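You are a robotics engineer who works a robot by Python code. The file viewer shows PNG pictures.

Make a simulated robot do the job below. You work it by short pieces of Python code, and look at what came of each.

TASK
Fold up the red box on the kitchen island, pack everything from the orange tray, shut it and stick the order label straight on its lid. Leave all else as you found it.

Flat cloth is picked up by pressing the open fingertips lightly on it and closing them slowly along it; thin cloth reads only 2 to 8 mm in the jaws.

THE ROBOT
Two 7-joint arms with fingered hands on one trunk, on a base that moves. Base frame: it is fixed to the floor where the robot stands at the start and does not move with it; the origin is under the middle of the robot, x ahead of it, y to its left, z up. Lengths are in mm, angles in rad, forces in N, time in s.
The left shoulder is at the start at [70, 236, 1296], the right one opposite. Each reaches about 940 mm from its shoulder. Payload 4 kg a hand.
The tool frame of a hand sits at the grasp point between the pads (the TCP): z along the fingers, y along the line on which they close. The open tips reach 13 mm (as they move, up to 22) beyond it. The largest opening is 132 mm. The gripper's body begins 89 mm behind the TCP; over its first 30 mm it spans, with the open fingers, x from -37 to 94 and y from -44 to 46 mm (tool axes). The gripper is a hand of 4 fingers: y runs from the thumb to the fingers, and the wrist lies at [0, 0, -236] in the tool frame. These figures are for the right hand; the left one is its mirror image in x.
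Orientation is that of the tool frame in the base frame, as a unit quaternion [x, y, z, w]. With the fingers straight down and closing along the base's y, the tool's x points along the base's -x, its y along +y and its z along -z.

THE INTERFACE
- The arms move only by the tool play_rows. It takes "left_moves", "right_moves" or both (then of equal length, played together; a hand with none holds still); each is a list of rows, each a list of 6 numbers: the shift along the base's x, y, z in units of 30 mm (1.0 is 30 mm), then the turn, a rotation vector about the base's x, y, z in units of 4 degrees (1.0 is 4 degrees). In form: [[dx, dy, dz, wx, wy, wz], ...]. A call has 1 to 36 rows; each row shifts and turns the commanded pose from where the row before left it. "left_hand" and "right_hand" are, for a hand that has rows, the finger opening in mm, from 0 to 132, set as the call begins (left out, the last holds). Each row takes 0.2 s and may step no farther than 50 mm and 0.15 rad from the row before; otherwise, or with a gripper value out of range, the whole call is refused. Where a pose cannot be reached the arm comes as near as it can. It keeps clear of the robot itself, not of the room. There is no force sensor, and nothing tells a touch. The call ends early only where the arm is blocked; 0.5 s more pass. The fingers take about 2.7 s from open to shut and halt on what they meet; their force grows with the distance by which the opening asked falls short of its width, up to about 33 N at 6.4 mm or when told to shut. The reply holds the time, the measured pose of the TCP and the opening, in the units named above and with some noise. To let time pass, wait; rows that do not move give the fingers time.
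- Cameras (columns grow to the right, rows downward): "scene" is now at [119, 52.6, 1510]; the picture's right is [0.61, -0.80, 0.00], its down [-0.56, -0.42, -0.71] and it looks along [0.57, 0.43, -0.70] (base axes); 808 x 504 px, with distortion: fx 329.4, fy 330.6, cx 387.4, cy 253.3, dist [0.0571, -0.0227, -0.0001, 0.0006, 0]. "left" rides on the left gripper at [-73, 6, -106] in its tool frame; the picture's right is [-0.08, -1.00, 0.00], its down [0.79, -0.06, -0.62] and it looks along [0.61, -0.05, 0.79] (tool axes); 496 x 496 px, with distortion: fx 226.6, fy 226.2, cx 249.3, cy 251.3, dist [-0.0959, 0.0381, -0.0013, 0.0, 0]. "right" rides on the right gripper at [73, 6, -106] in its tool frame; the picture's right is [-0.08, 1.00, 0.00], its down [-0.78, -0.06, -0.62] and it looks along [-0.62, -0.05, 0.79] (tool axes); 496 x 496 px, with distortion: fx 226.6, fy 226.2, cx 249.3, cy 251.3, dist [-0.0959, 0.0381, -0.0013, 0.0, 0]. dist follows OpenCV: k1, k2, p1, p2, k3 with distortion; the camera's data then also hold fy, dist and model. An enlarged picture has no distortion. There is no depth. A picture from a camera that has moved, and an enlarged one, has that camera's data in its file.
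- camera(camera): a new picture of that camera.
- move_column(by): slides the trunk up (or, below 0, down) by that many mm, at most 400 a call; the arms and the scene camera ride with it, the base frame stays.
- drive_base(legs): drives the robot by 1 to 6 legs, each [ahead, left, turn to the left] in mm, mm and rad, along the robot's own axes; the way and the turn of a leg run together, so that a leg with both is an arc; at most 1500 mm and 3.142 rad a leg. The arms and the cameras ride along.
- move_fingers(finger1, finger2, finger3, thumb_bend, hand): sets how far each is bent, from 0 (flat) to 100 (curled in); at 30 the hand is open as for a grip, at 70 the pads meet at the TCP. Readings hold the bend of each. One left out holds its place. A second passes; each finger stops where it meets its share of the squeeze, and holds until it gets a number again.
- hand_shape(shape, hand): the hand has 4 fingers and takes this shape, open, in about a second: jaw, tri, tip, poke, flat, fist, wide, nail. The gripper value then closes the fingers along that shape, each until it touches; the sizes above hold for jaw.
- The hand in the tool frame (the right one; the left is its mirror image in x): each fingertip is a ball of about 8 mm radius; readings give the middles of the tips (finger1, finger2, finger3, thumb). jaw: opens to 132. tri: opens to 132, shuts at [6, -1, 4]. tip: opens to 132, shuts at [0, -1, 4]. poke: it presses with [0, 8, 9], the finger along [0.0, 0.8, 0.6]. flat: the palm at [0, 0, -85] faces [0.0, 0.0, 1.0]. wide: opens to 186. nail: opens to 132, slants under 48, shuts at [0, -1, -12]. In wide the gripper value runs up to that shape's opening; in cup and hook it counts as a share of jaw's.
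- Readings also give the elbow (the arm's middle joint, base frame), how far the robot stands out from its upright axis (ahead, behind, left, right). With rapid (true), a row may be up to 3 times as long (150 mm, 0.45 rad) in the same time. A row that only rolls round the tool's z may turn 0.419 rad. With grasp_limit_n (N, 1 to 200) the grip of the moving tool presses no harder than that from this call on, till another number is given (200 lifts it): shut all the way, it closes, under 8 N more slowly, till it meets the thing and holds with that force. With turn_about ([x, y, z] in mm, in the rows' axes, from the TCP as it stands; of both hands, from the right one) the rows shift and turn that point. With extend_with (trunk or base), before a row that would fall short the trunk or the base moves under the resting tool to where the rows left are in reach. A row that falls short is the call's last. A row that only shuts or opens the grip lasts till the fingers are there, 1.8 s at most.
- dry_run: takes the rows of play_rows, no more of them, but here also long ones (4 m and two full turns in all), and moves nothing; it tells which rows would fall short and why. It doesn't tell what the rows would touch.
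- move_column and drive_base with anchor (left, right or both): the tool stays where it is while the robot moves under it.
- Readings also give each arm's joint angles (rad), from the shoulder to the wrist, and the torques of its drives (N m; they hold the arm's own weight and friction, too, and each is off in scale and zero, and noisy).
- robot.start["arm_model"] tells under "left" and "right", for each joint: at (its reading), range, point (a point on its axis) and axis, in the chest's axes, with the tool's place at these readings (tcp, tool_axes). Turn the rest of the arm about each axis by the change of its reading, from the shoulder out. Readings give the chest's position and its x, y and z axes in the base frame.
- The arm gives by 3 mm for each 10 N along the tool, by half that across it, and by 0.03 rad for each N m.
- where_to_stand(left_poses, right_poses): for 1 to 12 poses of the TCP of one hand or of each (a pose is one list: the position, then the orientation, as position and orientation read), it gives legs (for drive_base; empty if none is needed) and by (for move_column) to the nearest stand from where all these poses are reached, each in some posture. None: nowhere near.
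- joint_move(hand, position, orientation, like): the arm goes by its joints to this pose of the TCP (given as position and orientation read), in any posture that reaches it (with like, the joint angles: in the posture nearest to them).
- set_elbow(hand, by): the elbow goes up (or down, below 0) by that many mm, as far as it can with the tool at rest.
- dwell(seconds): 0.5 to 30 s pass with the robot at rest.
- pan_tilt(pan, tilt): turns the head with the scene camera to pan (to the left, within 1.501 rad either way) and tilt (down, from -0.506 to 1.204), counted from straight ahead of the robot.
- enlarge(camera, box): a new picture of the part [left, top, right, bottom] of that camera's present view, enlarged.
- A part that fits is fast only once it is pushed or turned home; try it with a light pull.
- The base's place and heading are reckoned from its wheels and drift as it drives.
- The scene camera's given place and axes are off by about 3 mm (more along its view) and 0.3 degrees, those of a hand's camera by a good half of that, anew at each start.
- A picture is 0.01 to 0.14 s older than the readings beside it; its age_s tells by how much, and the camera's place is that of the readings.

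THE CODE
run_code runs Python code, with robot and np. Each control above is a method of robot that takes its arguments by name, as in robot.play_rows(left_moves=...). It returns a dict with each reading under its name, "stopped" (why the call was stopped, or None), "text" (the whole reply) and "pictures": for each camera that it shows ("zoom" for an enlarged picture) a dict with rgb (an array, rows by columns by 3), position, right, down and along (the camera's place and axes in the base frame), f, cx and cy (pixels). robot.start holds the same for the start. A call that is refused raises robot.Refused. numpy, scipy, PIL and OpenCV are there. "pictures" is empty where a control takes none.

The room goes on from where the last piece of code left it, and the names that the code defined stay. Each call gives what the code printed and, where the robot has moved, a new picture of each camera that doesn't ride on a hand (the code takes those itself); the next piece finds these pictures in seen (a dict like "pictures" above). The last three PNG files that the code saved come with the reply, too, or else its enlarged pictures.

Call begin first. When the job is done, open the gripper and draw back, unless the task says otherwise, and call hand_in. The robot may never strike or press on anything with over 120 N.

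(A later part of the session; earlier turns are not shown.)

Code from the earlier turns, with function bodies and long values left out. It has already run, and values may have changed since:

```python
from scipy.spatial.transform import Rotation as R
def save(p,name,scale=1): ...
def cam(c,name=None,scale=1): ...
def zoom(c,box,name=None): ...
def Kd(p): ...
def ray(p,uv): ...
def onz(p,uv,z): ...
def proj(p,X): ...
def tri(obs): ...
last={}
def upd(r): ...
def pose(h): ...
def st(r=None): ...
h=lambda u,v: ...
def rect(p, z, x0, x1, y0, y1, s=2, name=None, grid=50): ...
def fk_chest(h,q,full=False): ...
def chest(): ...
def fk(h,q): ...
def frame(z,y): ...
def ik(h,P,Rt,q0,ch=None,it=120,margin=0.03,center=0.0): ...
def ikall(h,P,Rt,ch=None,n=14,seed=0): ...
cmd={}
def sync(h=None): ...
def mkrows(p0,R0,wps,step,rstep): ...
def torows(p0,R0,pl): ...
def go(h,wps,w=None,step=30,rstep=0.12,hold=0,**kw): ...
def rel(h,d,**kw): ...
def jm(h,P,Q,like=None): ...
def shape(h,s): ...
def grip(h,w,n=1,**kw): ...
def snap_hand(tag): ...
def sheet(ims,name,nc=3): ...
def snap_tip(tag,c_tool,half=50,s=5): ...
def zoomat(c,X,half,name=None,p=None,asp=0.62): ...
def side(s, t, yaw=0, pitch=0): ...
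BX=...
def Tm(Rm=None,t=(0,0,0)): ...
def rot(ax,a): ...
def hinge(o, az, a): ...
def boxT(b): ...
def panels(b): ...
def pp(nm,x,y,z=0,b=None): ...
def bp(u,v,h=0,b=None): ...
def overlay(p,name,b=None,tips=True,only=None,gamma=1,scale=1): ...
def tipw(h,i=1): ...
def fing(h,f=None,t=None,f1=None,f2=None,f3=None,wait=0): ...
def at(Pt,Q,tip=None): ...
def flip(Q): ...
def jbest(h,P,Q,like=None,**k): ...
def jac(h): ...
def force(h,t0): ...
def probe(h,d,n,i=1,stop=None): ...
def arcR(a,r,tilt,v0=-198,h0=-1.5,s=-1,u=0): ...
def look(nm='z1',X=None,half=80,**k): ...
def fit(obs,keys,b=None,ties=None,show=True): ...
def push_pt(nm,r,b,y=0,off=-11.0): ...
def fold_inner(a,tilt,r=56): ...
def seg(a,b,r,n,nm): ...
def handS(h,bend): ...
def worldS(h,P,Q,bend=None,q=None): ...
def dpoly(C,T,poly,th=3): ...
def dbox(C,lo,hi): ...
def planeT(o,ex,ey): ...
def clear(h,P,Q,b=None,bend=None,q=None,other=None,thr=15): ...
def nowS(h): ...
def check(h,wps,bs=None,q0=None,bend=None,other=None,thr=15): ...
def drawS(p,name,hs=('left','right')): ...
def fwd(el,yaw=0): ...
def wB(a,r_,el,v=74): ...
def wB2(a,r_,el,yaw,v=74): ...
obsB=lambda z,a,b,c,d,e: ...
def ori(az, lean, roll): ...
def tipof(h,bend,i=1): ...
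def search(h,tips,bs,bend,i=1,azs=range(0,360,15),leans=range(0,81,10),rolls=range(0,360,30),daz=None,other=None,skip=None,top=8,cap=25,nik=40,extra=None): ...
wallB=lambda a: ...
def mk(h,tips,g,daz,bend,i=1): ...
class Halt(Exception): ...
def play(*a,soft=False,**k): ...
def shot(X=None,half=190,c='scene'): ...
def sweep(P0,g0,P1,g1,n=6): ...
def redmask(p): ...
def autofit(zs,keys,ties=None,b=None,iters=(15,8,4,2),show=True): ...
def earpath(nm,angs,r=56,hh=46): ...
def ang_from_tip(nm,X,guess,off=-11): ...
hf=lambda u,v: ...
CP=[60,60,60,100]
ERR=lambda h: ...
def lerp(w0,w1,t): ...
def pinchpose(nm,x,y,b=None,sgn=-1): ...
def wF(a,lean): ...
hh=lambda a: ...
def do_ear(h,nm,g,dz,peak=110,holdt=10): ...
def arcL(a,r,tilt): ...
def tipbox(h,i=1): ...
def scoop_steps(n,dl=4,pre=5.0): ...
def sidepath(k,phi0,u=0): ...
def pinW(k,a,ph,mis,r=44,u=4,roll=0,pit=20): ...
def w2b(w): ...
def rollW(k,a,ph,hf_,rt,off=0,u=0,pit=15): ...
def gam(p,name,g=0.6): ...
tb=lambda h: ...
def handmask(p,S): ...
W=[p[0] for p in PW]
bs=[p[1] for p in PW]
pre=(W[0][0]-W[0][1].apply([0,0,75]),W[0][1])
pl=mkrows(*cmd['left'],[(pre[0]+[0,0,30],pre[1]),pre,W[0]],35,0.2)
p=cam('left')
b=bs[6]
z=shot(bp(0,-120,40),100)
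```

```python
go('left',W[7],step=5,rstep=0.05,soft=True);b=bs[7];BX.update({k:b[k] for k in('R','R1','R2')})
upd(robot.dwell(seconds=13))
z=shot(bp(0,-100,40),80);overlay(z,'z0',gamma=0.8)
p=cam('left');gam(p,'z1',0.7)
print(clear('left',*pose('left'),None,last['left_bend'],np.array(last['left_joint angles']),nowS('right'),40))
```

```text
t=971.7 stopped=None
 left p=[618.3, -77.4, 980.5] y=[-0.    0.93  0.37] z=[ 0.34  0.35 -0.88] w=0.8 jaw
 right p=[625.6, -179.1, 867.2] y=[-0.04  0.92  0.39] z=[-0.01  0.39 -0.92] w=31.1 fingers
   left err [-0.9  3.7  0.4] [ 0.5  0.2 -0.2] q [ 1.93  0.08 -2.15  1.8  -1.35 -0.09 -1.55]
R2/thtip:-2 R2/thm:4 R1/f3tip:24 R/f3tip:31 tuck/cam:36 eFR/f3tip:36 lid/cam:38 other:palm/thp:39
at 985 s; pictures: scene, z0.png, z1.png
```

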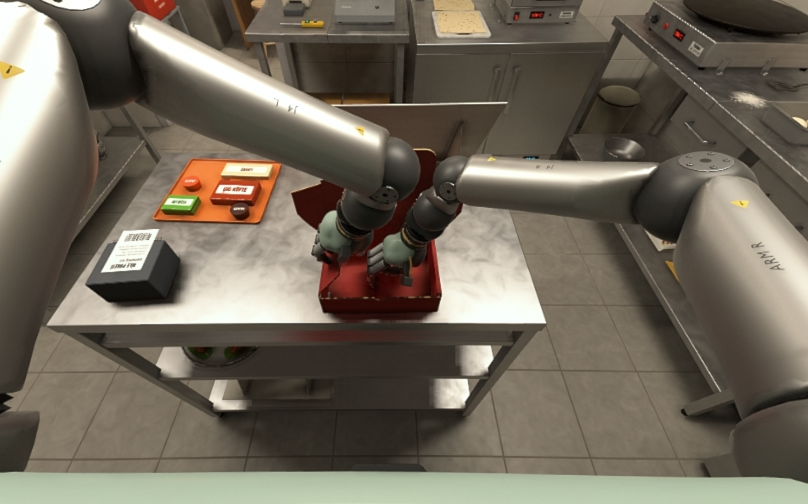

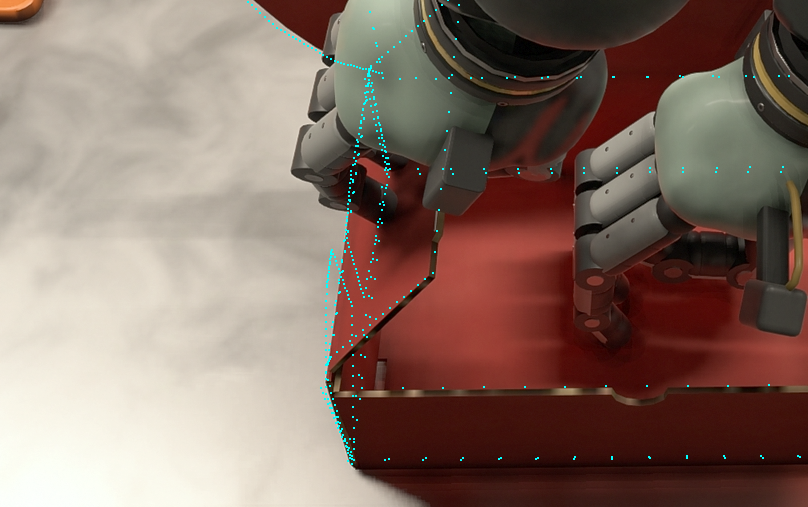

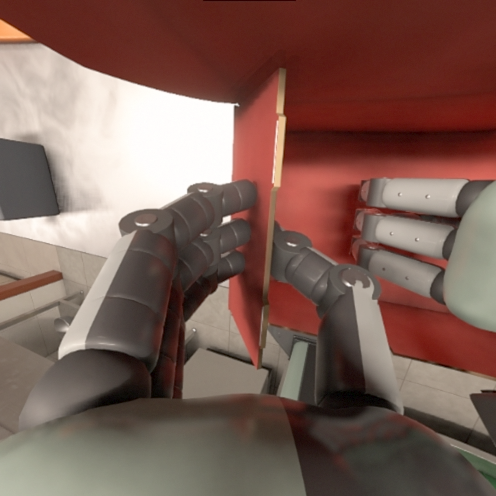

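```python
BX['y']-=3
wr=pinW('R',72,38,15)[0]
go('left',[pinW('R',82,39,18)[0],wr],step=7,rstep=0.06,quiet=True)
grip('left',42,n=5,quiet=True)
go('left',[(wr[0]-wr[1].apply([0,0,55])+[0,0,5],wr[1]),(wr[0]+[-30,70,70],ori(90,35,0)*R.from_euler('y',0,degrees=True))],step=14,quiet=True)
BX.update(R=69,R1=20,R2=20)
z=shot(bp(0,-30,70),150)
autofit(z,['x','y','yaw','F','B','lid','R','R1'],ties={'R2':'R1'})
overlay(z,'z0',gamma=0.8)
```

```text
{'x': 621.5, 'y': -172.7, 'yaw': -178.9, 'F': 87.6, 'B': 86.7, 'lid': 1.3, 'R': 69.3, 'R1': 18.2} n 192 med 0.33 inl 0.95
at 993 s; pictures: scene, z0.png
```

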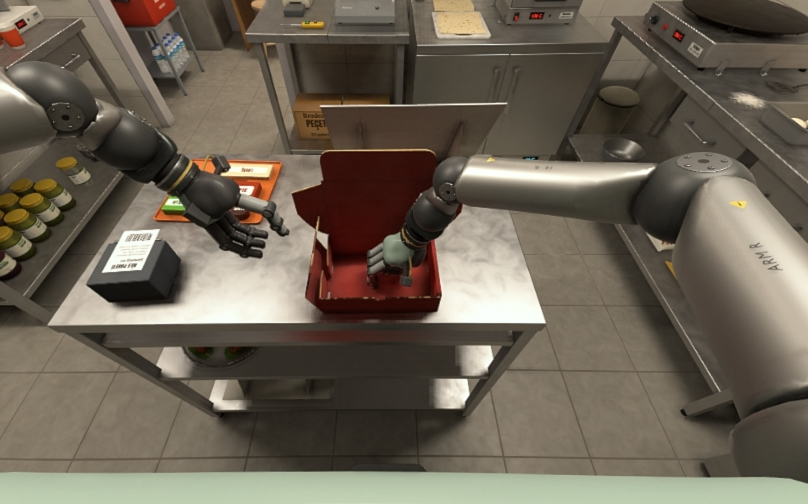

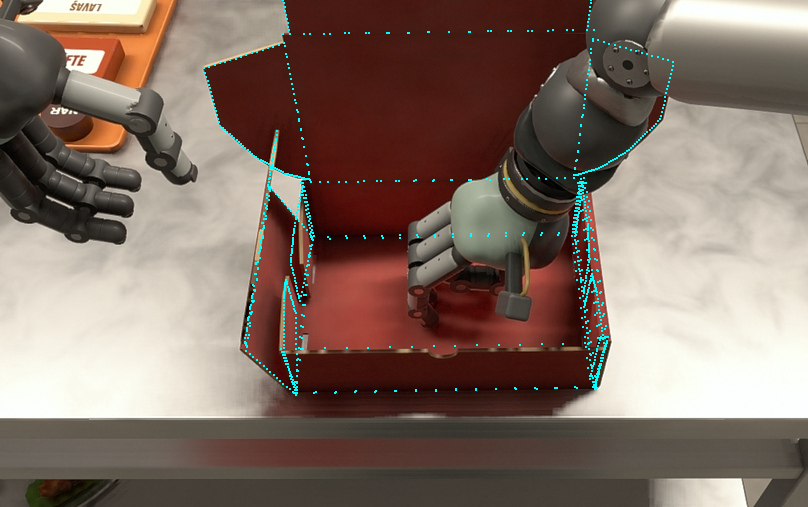

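```python
BX.update(x=622.5,B=88,F=86.5,lid=0)
Ph=at(bp(2,28,-1),ori(272,8,180),tipof('right',CP))
qh=check('right',[(Ph[0]+[0,0,15],Ph[1]),Ph],bend=CP)[-1]
Sh=worldS('right',*Ph,bend=CP,q=qh)
a0,p0=BX['R'],BX['R1']*2
SR=[(a0,p0,55,42,14),(a0,p0,55,42,0),(80,44,55,44),(90,52,55,46),(90,70,54,50),(90,90,50,52),(90,110,44,52),(90,130,36,50),(90,150,31,47),(90,165,29,45),(90,180,28,44)]
pits=[4,4,8,12,15,16,16,16,15,14,14]
RW=[rollW('R',*s[:4],off=(s[4] if len(s)>4 else 0),u=4,pit=p_) for s,p_ in zip(SR,pits)]
print([round(r_[1]) for r_ in RW])
def bendw(w): return [float(np.interp(w,[0,40,132],[70,58,30]))]*4
q=ikall('left',*RW[0][0])[0][1]
for r_ in RW:
    q=check('left',[r_[0]],[r_[2]],q0=q,bend=bendw(r_[1]),other=Sh)[0]
    C,r,n=Sh;print('      flap-right hand',(dpoly(C,*panels(r_[2])['R2'])-r).min().round())
```

```text
0 [ 622. -226.  879.] ik0/0.00 [ 1.55  0.29 -1.9   1.44 -1.11  0.08  1.13] m0.36 | base/f1tip:6 table/f1tip:9 L2/thp:11 L1/thp:12
1 [ 622. -226.  864.] ik0/0.00 [ 1.52  0.28 -1.91  1.42 -1.09  0.07  1.12] m0.38 | base/f1tip:-8 table/f1tip:-6 L2/thp:8 base/f1m:9 L1/thp:10
[64, 55, 57, 58, 61, 60, 55, 46, 32, 21, 10]
0 [615.  -8. 945.] ik0/0.00 [ 0.99  0.96 -1.76  1.29  0.35  1.13 -1.98] m0.80 | R/f3tip:12
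      flap-right hand 150.0
0 [615. -21. 945.] ik0/0.00 [ 1.01  0.95 -1.79  1.32  0.33  1.09 -1.99] m0.78 | R/f3tip:-2 R2/thtip:2 eFR/f3tip:12 R1/f1tip:14
      flap-right hand 150.0
0 [615. -41. 950.] ik0/0.00 [ 1.36  1.04 -2.06  1.61  0.1   0.72 -2.12] m0.51 | R/f3tip:-3 eFR/f3tip:2 R2/thtip:2 eBR/f1tip:9 R1/f1tip:14
      flap-right hand 118.0
0 [615. -60. 950.] ik0/0.00 [ 1.56  1.03 -2.14  1.82 -0.14  0.36 -2.15] m0.42 | R/f3tip:-4 eFR/f3tip:-3 R2/thtip:2 eBR/f1tip:5 R1/f1tip:14
      flap-right hand 86.0
0 [615. -68. 945.] ik0/0.00 [ 1.67  0.97 -2.16  1.93 -0.32  0.1  -2.11] m0.40 | R/f3tip:-4 eFR/f3tip:-3 R2/thtip:2 eBR/f1tip:5 R1/f1tip:14
      flap-right hand 71.0
0 [615. -73. 935.] ik0/0.00 [ 1.74  0.85 -2.17  1.96 -0.49 -0.07 -2.03] m0.40 | R/f3tip:-3 eFR/f3tip:-2 R2/thtip:2 eBR/f1tip:5
      flap-right hand 54.0
0 [615. -74. 923.] ik0/0.00 [ 1.77  0.72 -2.18  1.95 -0.63 -0.16 -1.93] m0.39 | R/f3tip:-2 eFR/f3tip:-1 R2/thtip:1 eBR/f1tip:4
      flap-right hand 52.0
0 [615. -71. 910.] ik0/0.00 [ 1.77  0.65 -2.19  1.93 -0.7  -0.19 -1.89] m0.37 | R/f3tip:-2 eFR/f3tip:-0 R2/thtip:1 eBR/f1tip:3
      flap-right hand 66.0
0 [615. -65. 902.] ik0/0.00 [ 1.78  0.59 -2.2   1.9  -0.76 -0.19 -1.86] m0.36 | R/f3tip:-1 eFR/f3tip:0 R2/thtip:1 eBR/f1tip:2
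      flap-right hand 87.0
0 [615. -60. 898.] ik0/0.00 [ 1.78  0.55 -2.21  1.87 -0.81 -0.17 -1.85] m0.36 | R/f3tip:-1 R2/thtip:0 eFR/f3tip:0 eBR/f1tip:2 base/f3tip:15
      flap-right hand 104.0
0 [615. -54. 895.] ik0/0.00 [ 1.79  0.52 -2.22  1.86 -0.85 -0.18 -1.83] m0.35 | R/f3tip:-0 R2/thtip:0 eFR/f3tip:1 eBR/f1tip:2 base/f3tip:14
      flap-right hand 116.0
at 993 s; pictures: none, as the robot has not moved
```

```python
rel('right',[0,0,22],step=8,quiet=True);sync('right')
go('right',[(Ph[0]+[0,0,20],Ph[1])],step=10,rstep=0.06,quiet=True)
t0r=np.array(last['right_joint torques'])
go('right',Ph,step=6,quiet=True);print(tb('right'),force('right',t0r).round(1))
w0=RW[0][0]
pl=mkrows(*cmd['left'],[(w0[0]+[0,35,60],w0[1]),(w0[0]+[0,12,15],w0[1]),w0],30,0.25)
_=check('left',pl,bend=bendw(64),other=nowS('right'),thr=25)
```

```text
[array([23. , 28.5,  9.4]), array([ 0.2, 28.2,  9.1]), array([-23.3,  28. ,   8.9]), array([ 0.3, 31.4, 50.3])] [-4.  -3.4 24.6]
0 [ 595.   28. 1043.] ik0/0.00 [ 1.86  1.14 -2.09  1.77 -0.68  0.7  -2.27] m0.48 | 
1 [ 602.   28. 1030.] ik0/0.00 [ 1.68  1.18 -2.05  1.68 -0.42  0.85 -2.25] m0.51 | 
2 [ 608.   27. 1017.] ik0/0.00 [ 1.42  1.17 -1.96  1.56 -0.1   1.01 -2.15] m0.61 | 
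3 [ 615.   27. 1005.] ik0/0.00 [ 1.08  1.09 -1.73  1.39  0.25  1.17 -1.96] m0.83 | 
4 [615.  16. 982.] ik0/0.00 [ 1.04  1.04 -1.73  1.36  0.28  1.16 -1.98] m0.83 | printer/wr5:24
5 [615.   4. 960.] ik0/0.00 [ 1.    1.   -1.73  1.31  0.3   1.15 -2.  ] m0.84 | R/f3tip:18 R1/f3tip:19 printer/wr5:19 R2/f3tip:22
6 [615.  -8. 945.] ik0/0.00 [ 0.97  0.96 -1.73  1.28  0.31  1.14 -2.01] m0.83 | R/f3tip:12 R2/thtip:16 printer/wr5:19 R1/f3tip:22 table/f3p:23
at 997 s; pictures: scene
```

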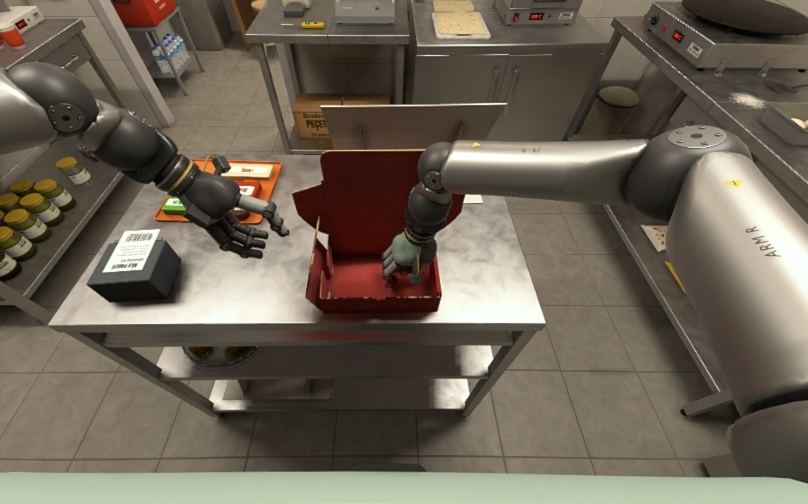

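```python
w2=RW[2][0];ws=(w2[0]+[0,40,0],w2[1])
pl=mkrows(*cmd['left'],[(ws[0]+[0,15,50],ws[1]),ws],30,0.25)
_=check('left',pl,bend=bendw(58),other=nowS('right'),thr=30)
go('left',[(ws[0]+[0,15,50],ws[1])],w=58,step=20,quiet=True);sync('left')
go('left',ws,step=12)
z=shot(bp(0,-100,60),100);overlay(z,'z0',gamma=0.8)
p=cam('left');gam(p,'z1',0.7)
```

```text
0 [ 598.   23. 1037.] ik0/0.00 [ 1.85  1.15 -2.09  1.8  -0.66  0.64 -2.24] m0.48 | 
1 [ 607.   19. 1018.] ik0/0.00 [ 1.67  1.19 -2.06  1.73 -0.39  0.73 -2.23] m0.51 | 
2 [ 615.   14. 1000.] ik0/0.00 [ 1.43  1.17 -2.    1.64 -0.06  0.84 -2.15] m0.57 | 
3 [615.   7. 975.] ik0/0.00 [ 1.38  1.13 -2.    1.6  -0.01  0.83 -2.16] m0.56 | R2/thtip:26 R1/f3tip:27 R/f3tip:28
4 [615.  -1. 950.] ik0/0.00 [ 1.32  1.09 -2.    1.56  0.04  0.82 -2.17] m0.56 | R2/thtip:12 R/f3tip:25 R1/f3tip:26
t=1000.7 stopped=None
 left p=[615.8, 0.7, 950.4] y=[-0.01  0.31 -0.95] z=[ 0.16 -0.94 -0.31] w=56.9 jaw
 right p=[623.0, -225.1, 874.0] y=[-0.04  0.99  0.15] z=[-0.01  0.15 -0.99] w=33.2 fingers
   left err [0.5 1.2 0.4] [-0.4 -0.  -0.1] q [ 1.31  1.09 -1.99  1.56  0.03  0.82 -2.17]
at 1001 s; pictures: scene, z0.png, z1.png
```

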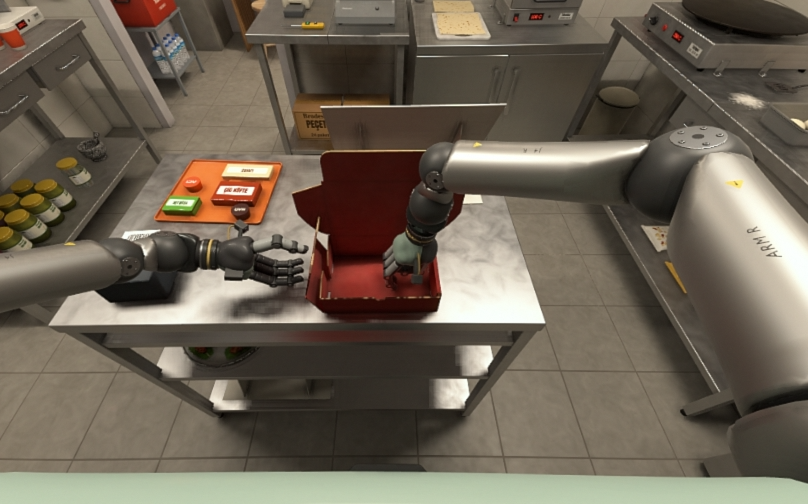

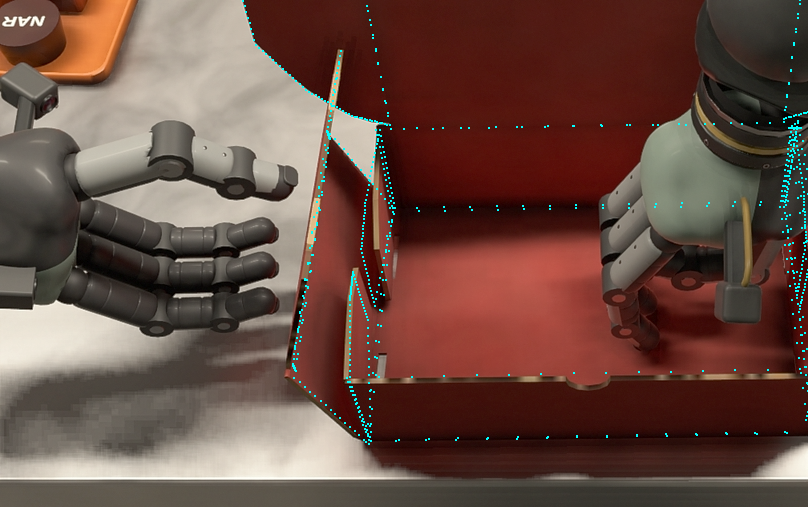

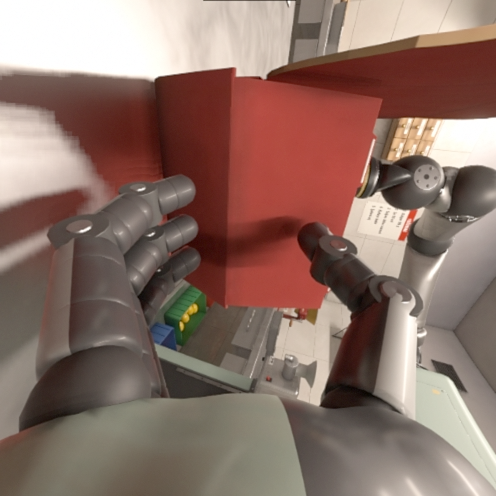

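```python
def dor(i,step=6,dy=0):
    w,wd,b=RW[i];go('left',(w[0]+[0,dy,0],w[1]),w=max(wd,0),step=step,rstep=0.06,quiet=True);BX.update({k:b[k] for k in('R','R1','R2','eFR','eBR')})
    print(i,(pose('left')[0]-cmd['left'][0]).round(1),last['left_grip_width'],tb('left')[1],tb('left')[3])
for i in (2,3,4): dor(i,dy=1.5)
z=shot(bp(0,-90,60),100);overlay(z,'z0',gamma=0.8)
dor(5,dy=1.5)
z=shot(bp(0,-90,60),100);overlay(z,'z1',gamma=0.8)
p=cam('left');gam(p,'z2',0.7)
```

```text
2 [ 2.8  1.4 -0.5] 56.4 [   0.1 -140.5   50.4] [   1.6 -119.3  121.1]
3 [0.9 5.5 0.8] 58.3 [   2.6 -136.    53.8] [  3.5 -94.8 116.1]
4 [1.5 6.6 0.2] 60.3 [   1.4 -137.7   51.5] [  3.3 -81.  106. ]
5 [1.8 4.6 0.6] 60.7 [   1.  -136.1   47.6] [  3.1 -69.4  89.2]
at 1006 s; pictures: scene, z0.png, z1.png, z2.png
```

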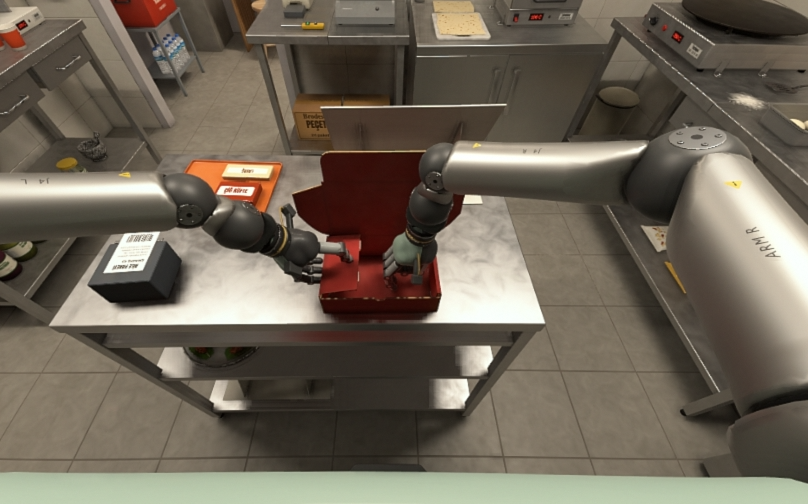

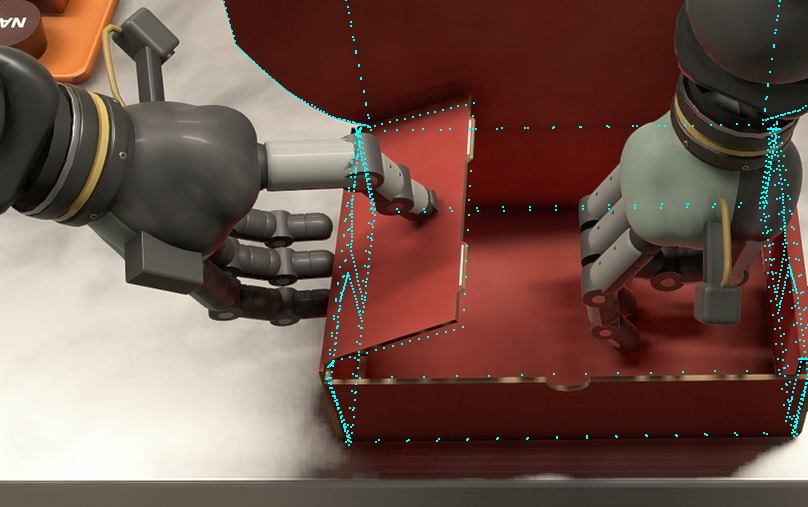

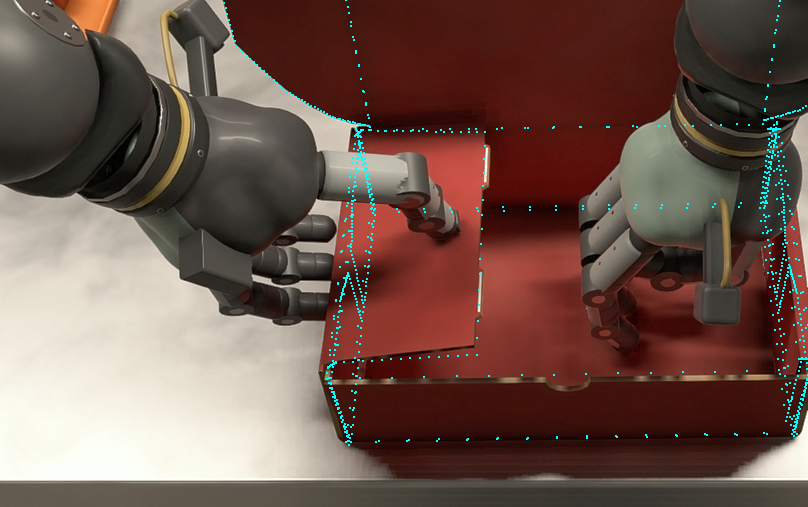

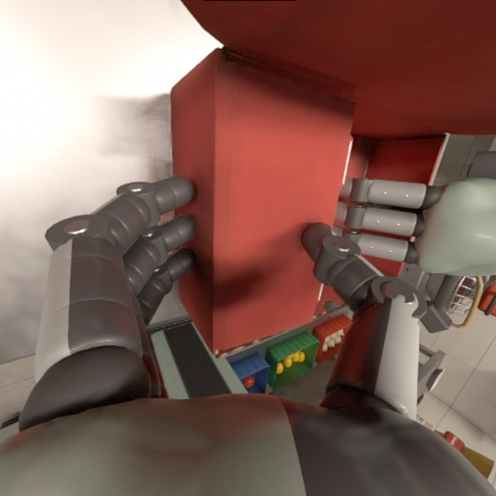

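```python
grip('left',60,n=1,grasp_limit_n=12,quiet=True)
dor(6,dy=4,step=4)
dor(7,dy=4,step=4)
z=shot(bp(0,-90,60),100);overlay(z,'z0',gamma=0.8)
p=cam('left');gam(p,'z2',0.7)
```

```text
6 [0.5 1.5 3.2] 50.8 [   3.2 -133.3   45.6] [  4.6 -71.6  71.9]
7 [2.  0.6 1.8] 42.4 [   0.8 -132.6   36.2] [  3.  -77.   54.3]
at 1009 s; pictures: scene, z0.png, z2.png
```

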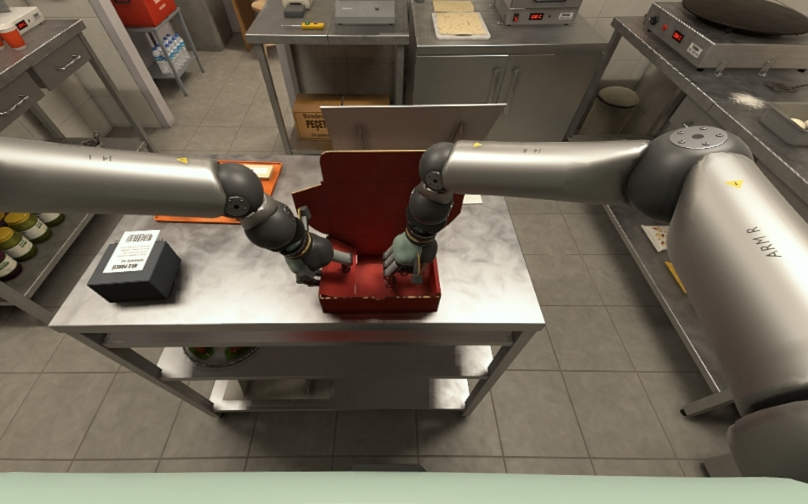

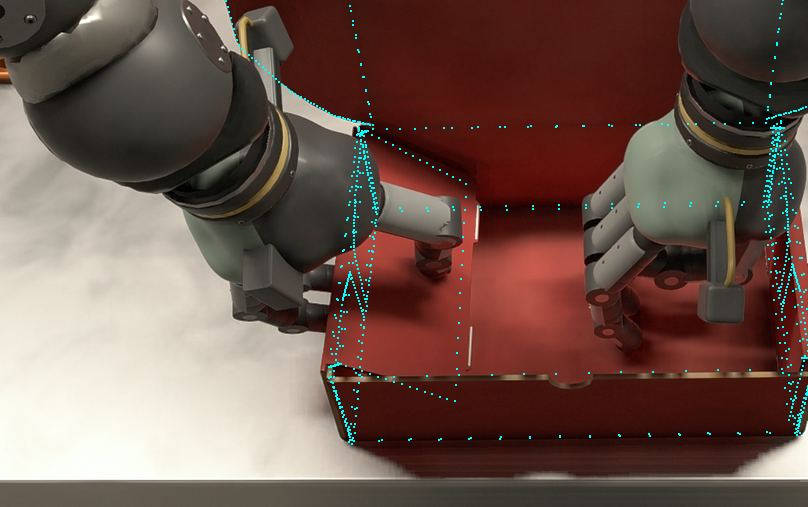

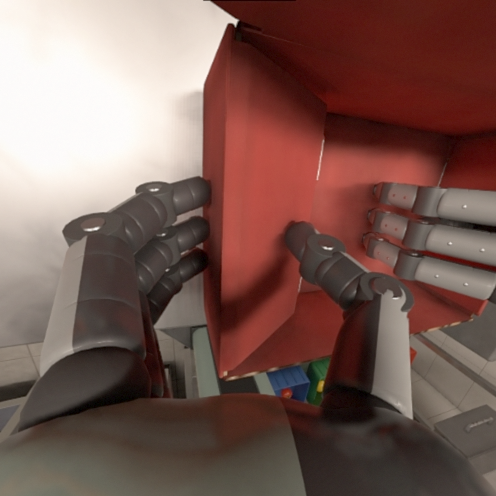

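```python
dor(8,dy=3,step=3)
grip('left',RW[8][1],n=2,quiet=True);print(last['left_grip_width'])
z=shot(bp(0,-90,60),100);overlay(z,'z0',gamma=0.8)
p=cam('left');gam(p,'z2',0.7)
```

```text
8 [2.2 2.  0.9] 36.1 [   1.6 -135.6   30.7] [  2.3 -86.2  41.7]
29.3
at 1012 s; pictures: scene, z0.png, z2.png
```

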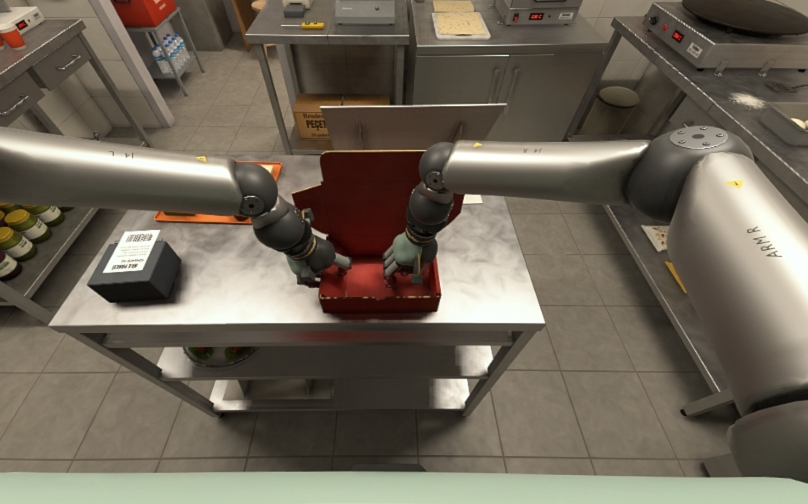

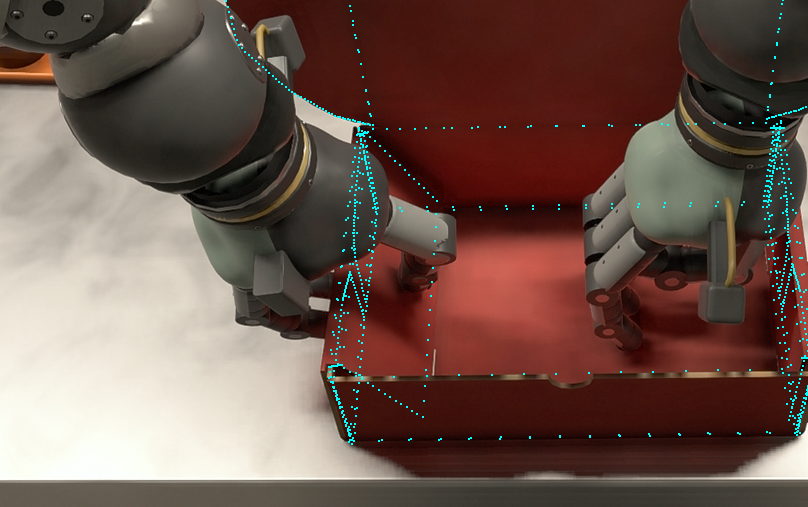

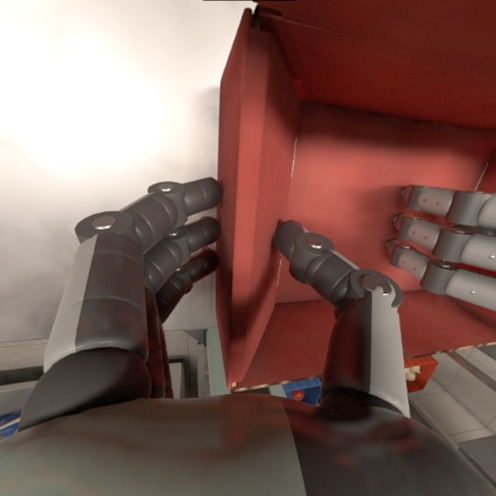

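```python
dor(9,dy=3,step=3);grip('left',RW[9][1],n=2,quiet=True)
dor(10,dy=2,step=3);grip('left',0,n=4,grasp_limit_n=10)
print(tb('left'))
z=shot(bp(0,-90,60),100);overlay(z,'z0',gamma=0.8)
p=cam('left');gam(p,'z2',0.7)
z=zoomat('scene',bp(50,-112,40),28);gam(z,'z1',0.6)
```

```text
9 [0.8 1.2 1.1] 23.5 [   3.  -134.5   28.3] [  2.7 -97.6  36.2]
10 [ 1.6 -2.8  4.6] 20.9 [   2.6 -134.1   31. ] [  2.6 -99.6  35.9]
t=1015.9 stopped=None
 left p=[616.6, -55.0, 900.0] y=[-0.02  0.99 -0.11] z=[ 0.25 -0.1  -0.96] w=20.4 jaw
 right p=[623.3, -226.8, 874.4] y=[-0.04  0.99  0.16] z=[-0.01  0.16 -0.99] w=33.6 fingers
   left err [ 1.5 -2.5  4.8] [-0.5 -0.4 -0.1] q [ 1.73  0.56 -2.13  1.87 -0.91 -0.22 -1.86]
[array([ -20.8, -133.7,   35.9]), array([   2.6, -133.1,   29.7]), array([  24.3, -133.8,   24.5]), array([  3. , -99.8,  35.8])]
at 1016 s; pictures: scene, z0.png, z2.png, z1.png
```

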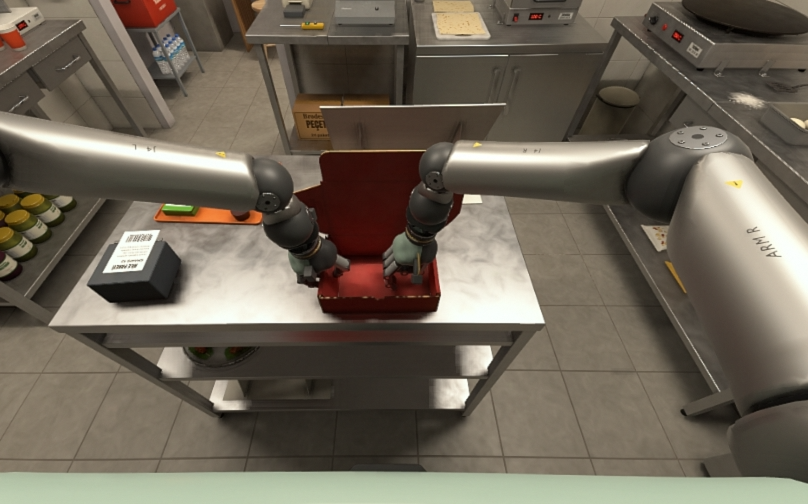

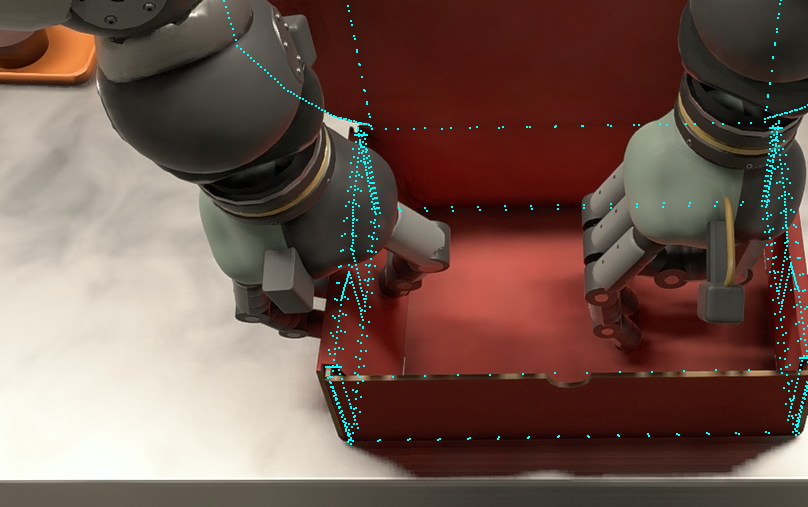

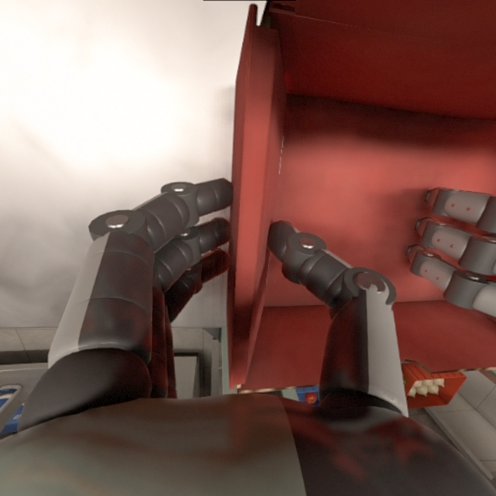

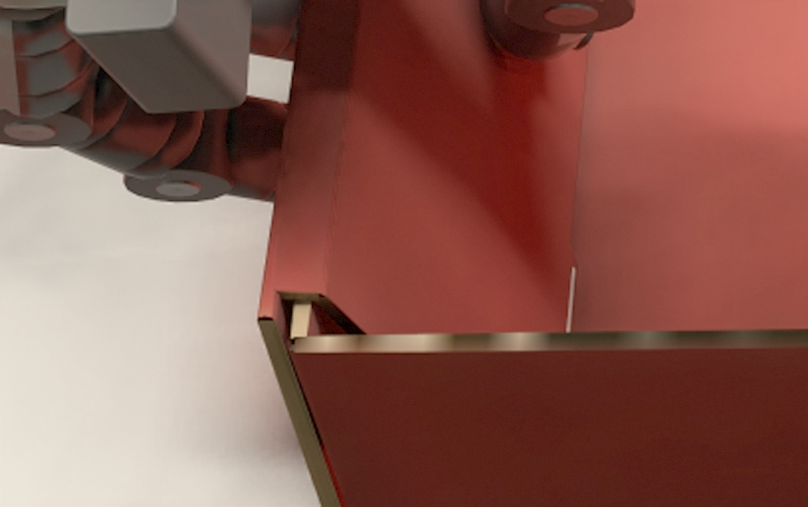

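```python
rel('left',[0,-1,6],step=2,quiet=True)
grip('left',0,n=4,grasp_limit_n=16)
print(tb('left'))
p=cam('left');gam(p,'z2',0.7)
z=zoomat('scene',bp(50,-112,40),28);gam(z,'z1',0.6)
```

```text
t=1017.9 stopped=None
 left p=[616.5, -54.5, 901.2] y=[-0.02  0.99 -0.1 ] z=[ 0.25 -0.1  -0.96] w=17.8 jaw
 right p=[623.4, -226.8, 874.4] y=[-0.04  0.99  0.16] z=[-0.01  0.16 -0.99] w=33.4 fingers
   left err [ 1.4 -1.   0. ] [-0.4 -0.2 -0.2] q [ 1.74  0.56 -2.12  1.87 -0.92 -0.21 -1.86]
[array([ -20.2, -132.6,   37.5]), array([   2.7, -133.7,   30.9]), array([  24.7, -132.9,   25.7]), array([  3.2, -99.4,  36.8])]
at 1018 s; pictures: scene, z2.png, z1.png
```

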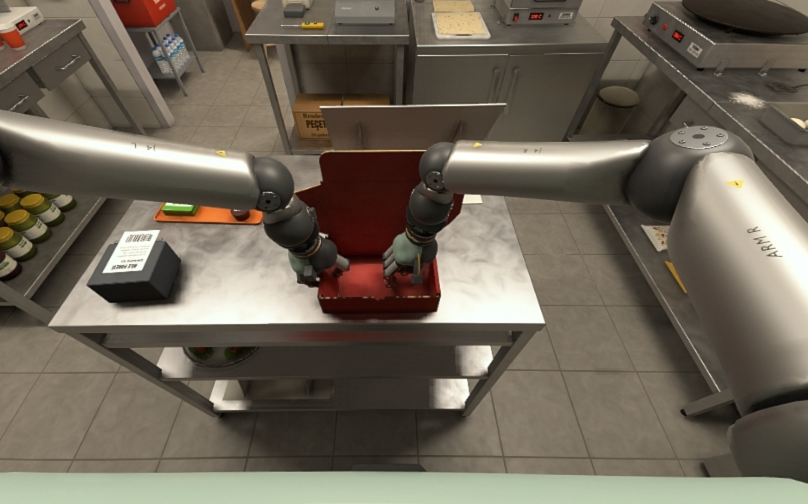

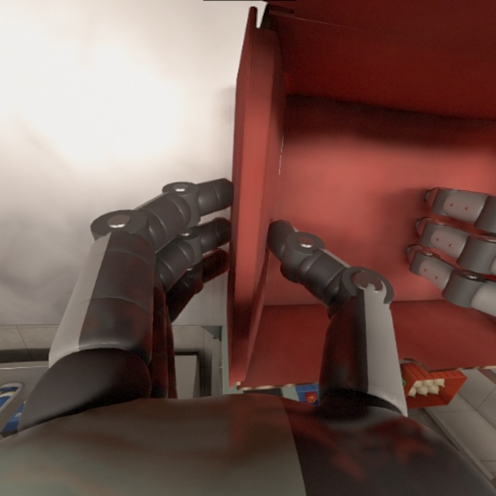

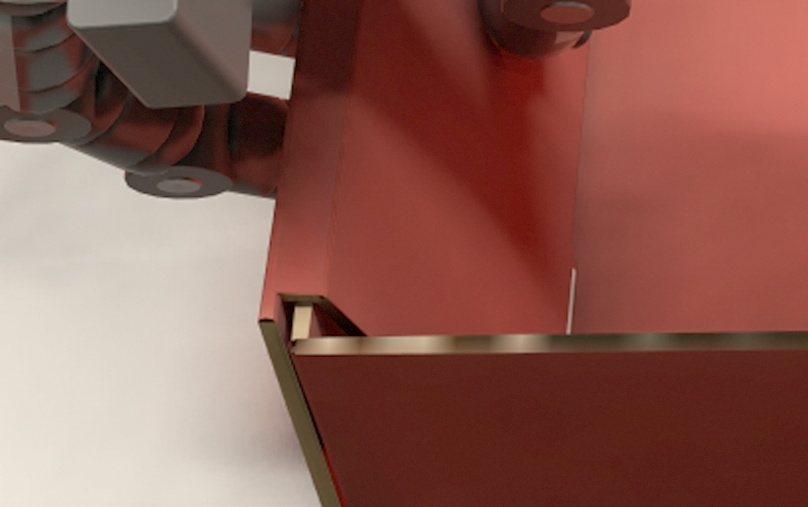

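```python
wl=rollW('R',90,168,18,59,u=4,pit=12)
print(wl[1],wl[0][0],cmd['left'][0],np.degrees((wl[0][1]*cmd['left'][1].inv()).as_rotvec()).round(1))
wl=(wl[0][0]+[0,1,0],wl[0][1])
_=check('left',[wl],bend=bendw(28),other=nowS('right'))
print(tb('left'))
```

```text
21.547428320950317 [615.406 -60.693 884.821] [615.137 -53.473 901.184] [ 3.   2.1 -0.1]
0 [615. -60. 885.] ik0/0.00 [ 1.71  0.48 -2.13  1.79 -0.96 -0.17 -1.84] m0.43 | R/f3tip:4 eFR/f3tip:6 eBR/f1tip:6 table/f3tip:6 base/f3tip:9 R2/f3tip:11
[array([ -20.2, -132.6,   37.5]), array([   2.7, -133.7,   30.9]), array([  24.7, -132.9,   25.7]), array([  3.2, -99.4,  36.8])]
at 1018 s; pictures: none, as the robot has not moved
```

```python
grip('left',33,n=4,quiet=True)
wl=(np.array([615.4,-57.0,886.5]),wl[1])
go('left',wl,step=4,quiet=True);print(tb('left'))
grip('left',0,n=6,grasp_limit_n=22)
print(tb('left'))
p=cam('left');gam(p,'z2',0.7)
z=zoomat('scene',bp(50,-112,40),28);gam(z,'z1',0.6)
```

```text
[array([ -20.6, -138.6,   23.3]), array([   2.1, -139.3,   18. ]), array([  25.3, -139.4,   13. ]), array([  2.4, -88.9,  21.2])]
t=1024.5 stopped=None
 left p=[616.5, -52.4, 884.6] y=[-0.02  1.   -0.04] z=[ 0.21 -0.03 -0.98] w=22.4 jaw
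 right p=[623.4, -226.4, 874.5] y=[-0.04  0.99  0.16] z=[-0.01  0.16 -0.99] w=33.4 fingers
   left err [ 1.1  4.6 -1.9] [ 0.2 -0.3  0.1] q [ 1.71  0.49 -2.13  1.8  -0.96 -0.18 -1.84]
[array([ -19.8, -132.8,   22. ]), array([   2.4, -133.6,   15.9]), array([  25.5, -133.8,   11.5]), array([  2.9, -99.4,  20.2])]
at 1025 s; pictures: scene, z2.png, z1.png
```

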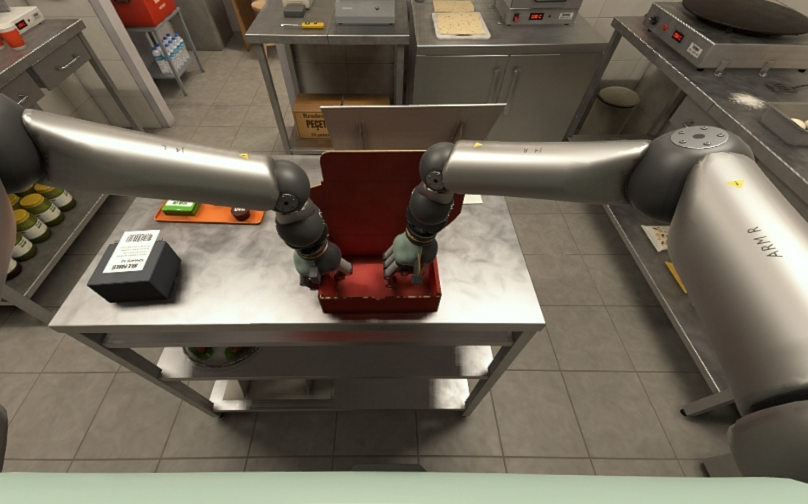

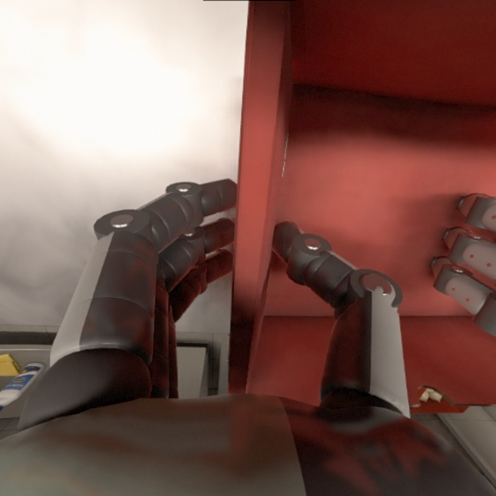

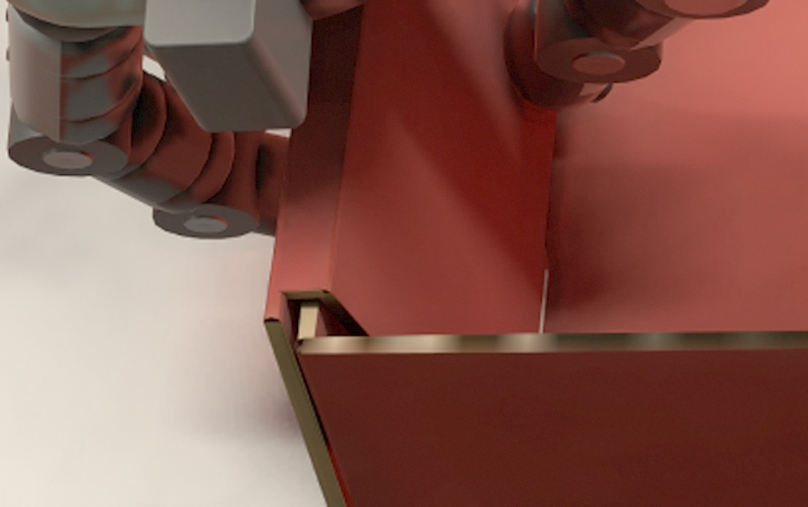

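```python
rel('left',[0,6,0],step=2,quiet=True);print(last['left_grip_width'],pose('left')[0]-cmd['left'][0])
grip('left',0,n=5,grasp_limit_n=30)
print(tb('left'))
p=cam('left');gam(p,'z2',0.7)
z=zoomat('scene',bp(50,-112,40),28);gam(z,'z1',0.6)
```

```text
20.9 [ 1.6  0.7 -0.7]
t=1027.3 stopped=None
 left p=[616.2, -46.4, 885.0] y=[-0.02  1.   -0.04] z=[ 0.21 -0.03 -0.98] w=13.9 jaw
 right p=[623.4, -226.4, 874.5] y=[-0.04  0.99  0.16] z=[-0.01  0.16 -0.99] w=33.4 fingers
   left err [ 0.8  4.6 -1.5] [ 0.3 -0.3  0.3] q [ 1.71  0.51 -2.14  1.81 -0.96 -0.18 -1.86]
[array([ -19. , -133.8,   23.2]), array([   3. , -133.9,   17.4]), array([  25.1, -133.3,   12.5]), array([   3.6, -111. ,   21.4])]
at 1027 s; pictures: scene, z2.png, z1.png
```

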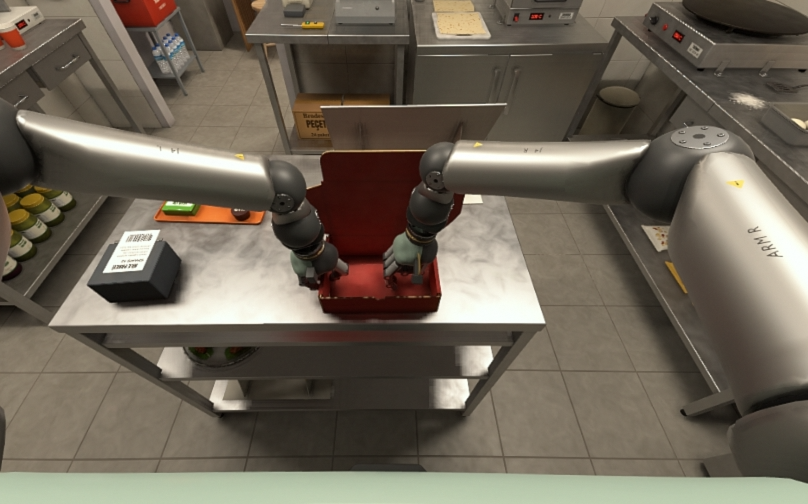

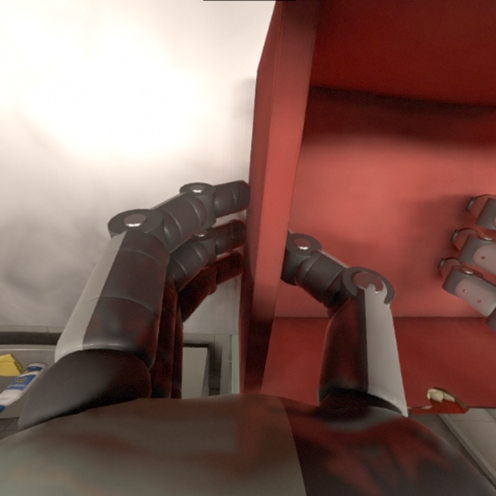

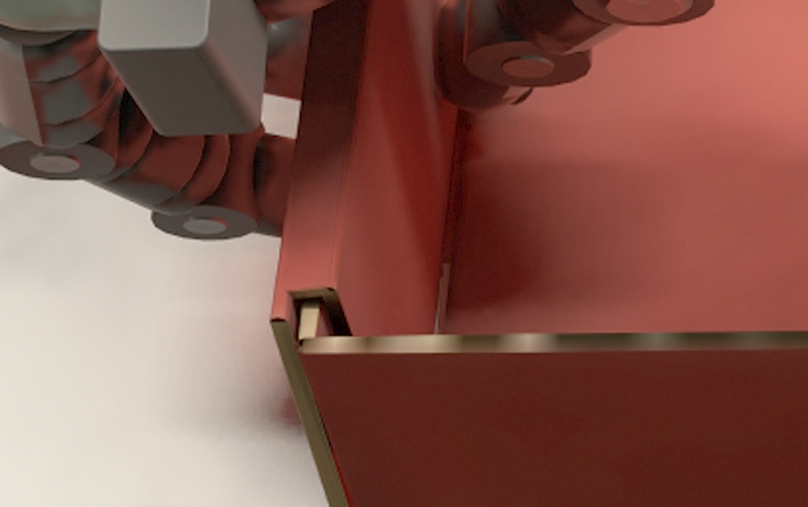

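```python
grip('left',0,n=2,grasp_limit_n=10,quiet=True)
rel('left',[0,3,0],step=2,quiet=True);print(last['left_grip_width'],pose('left')[0]-cmd['left'][0])
z=zoomat('scene',bp(45,-112,30),22);gam(z,'z0',0.6)
rel('left',[0,0,-8],step=2,quiet=True);print(last['left_grip_width'],pose('left')[0]-cmd['left'][0])
print(tb('left'))
p=cam('right');gam(p,'z2',0.7)
z=zoomat('scene',bp(45,-112,30),22);gam(z,'z1',0.6)
```

```text
9.4 [ 1.5  2.  -0.1]
9.1 [1.7 3.2 3. ]
[array([ -20.1, -133.8,   19.2]), array([   2.3, -134.4,   14.7]), array([  24.5, -133.3,    8.7]), array([   2.4, -110.9,   16.5])]
at 1030 s; pictures: scene, z0.png, z2.png, z1.png
```

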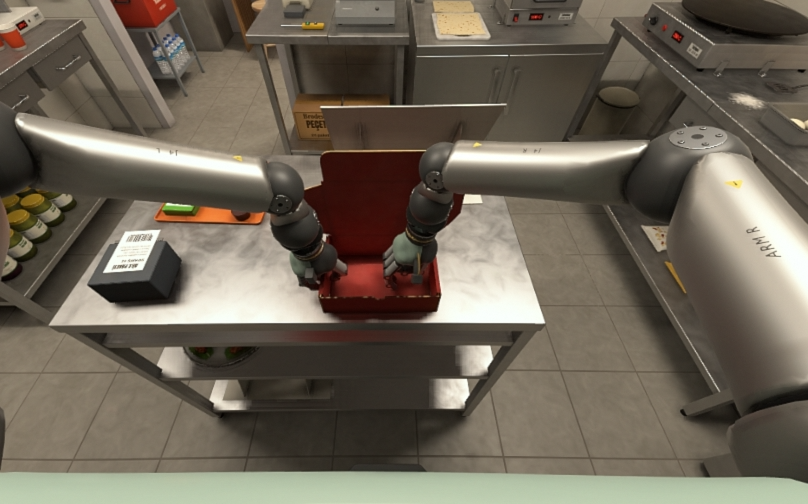

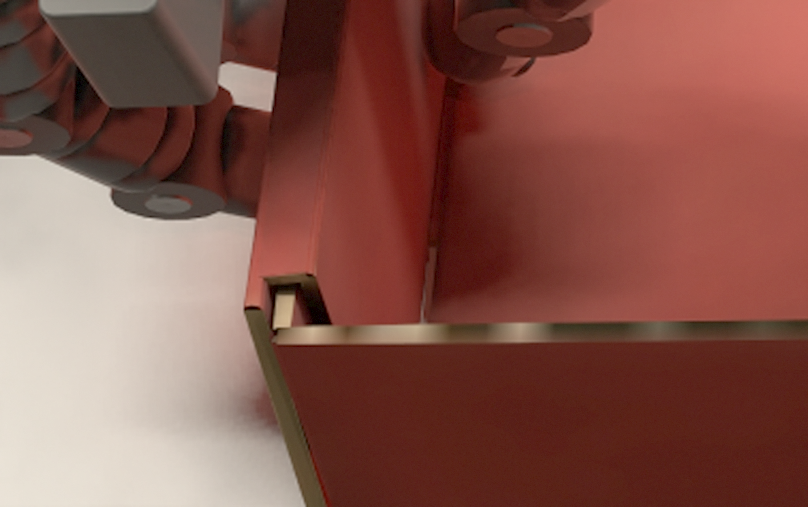

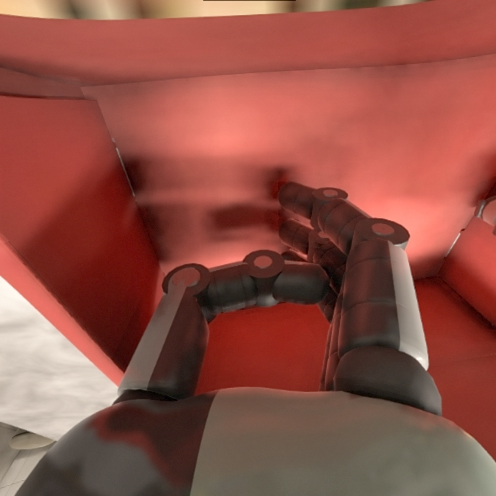

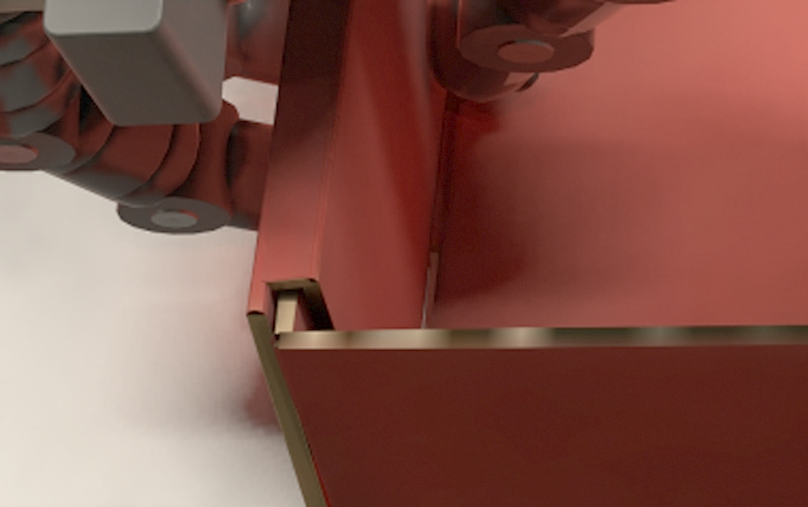

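```python
z=zoom('right',[415,205,496,286]);gam(z,'z0',0.55)
z=zoomat('scene',bp(36,-112,0),12);gam(z,'z1',0.55)
z=zoom('right',[85,130,166,211]);gam(z,'z2',0.55)
```

```text
at 1030 s; pictures: z0.png, z1.png, z2.png
```

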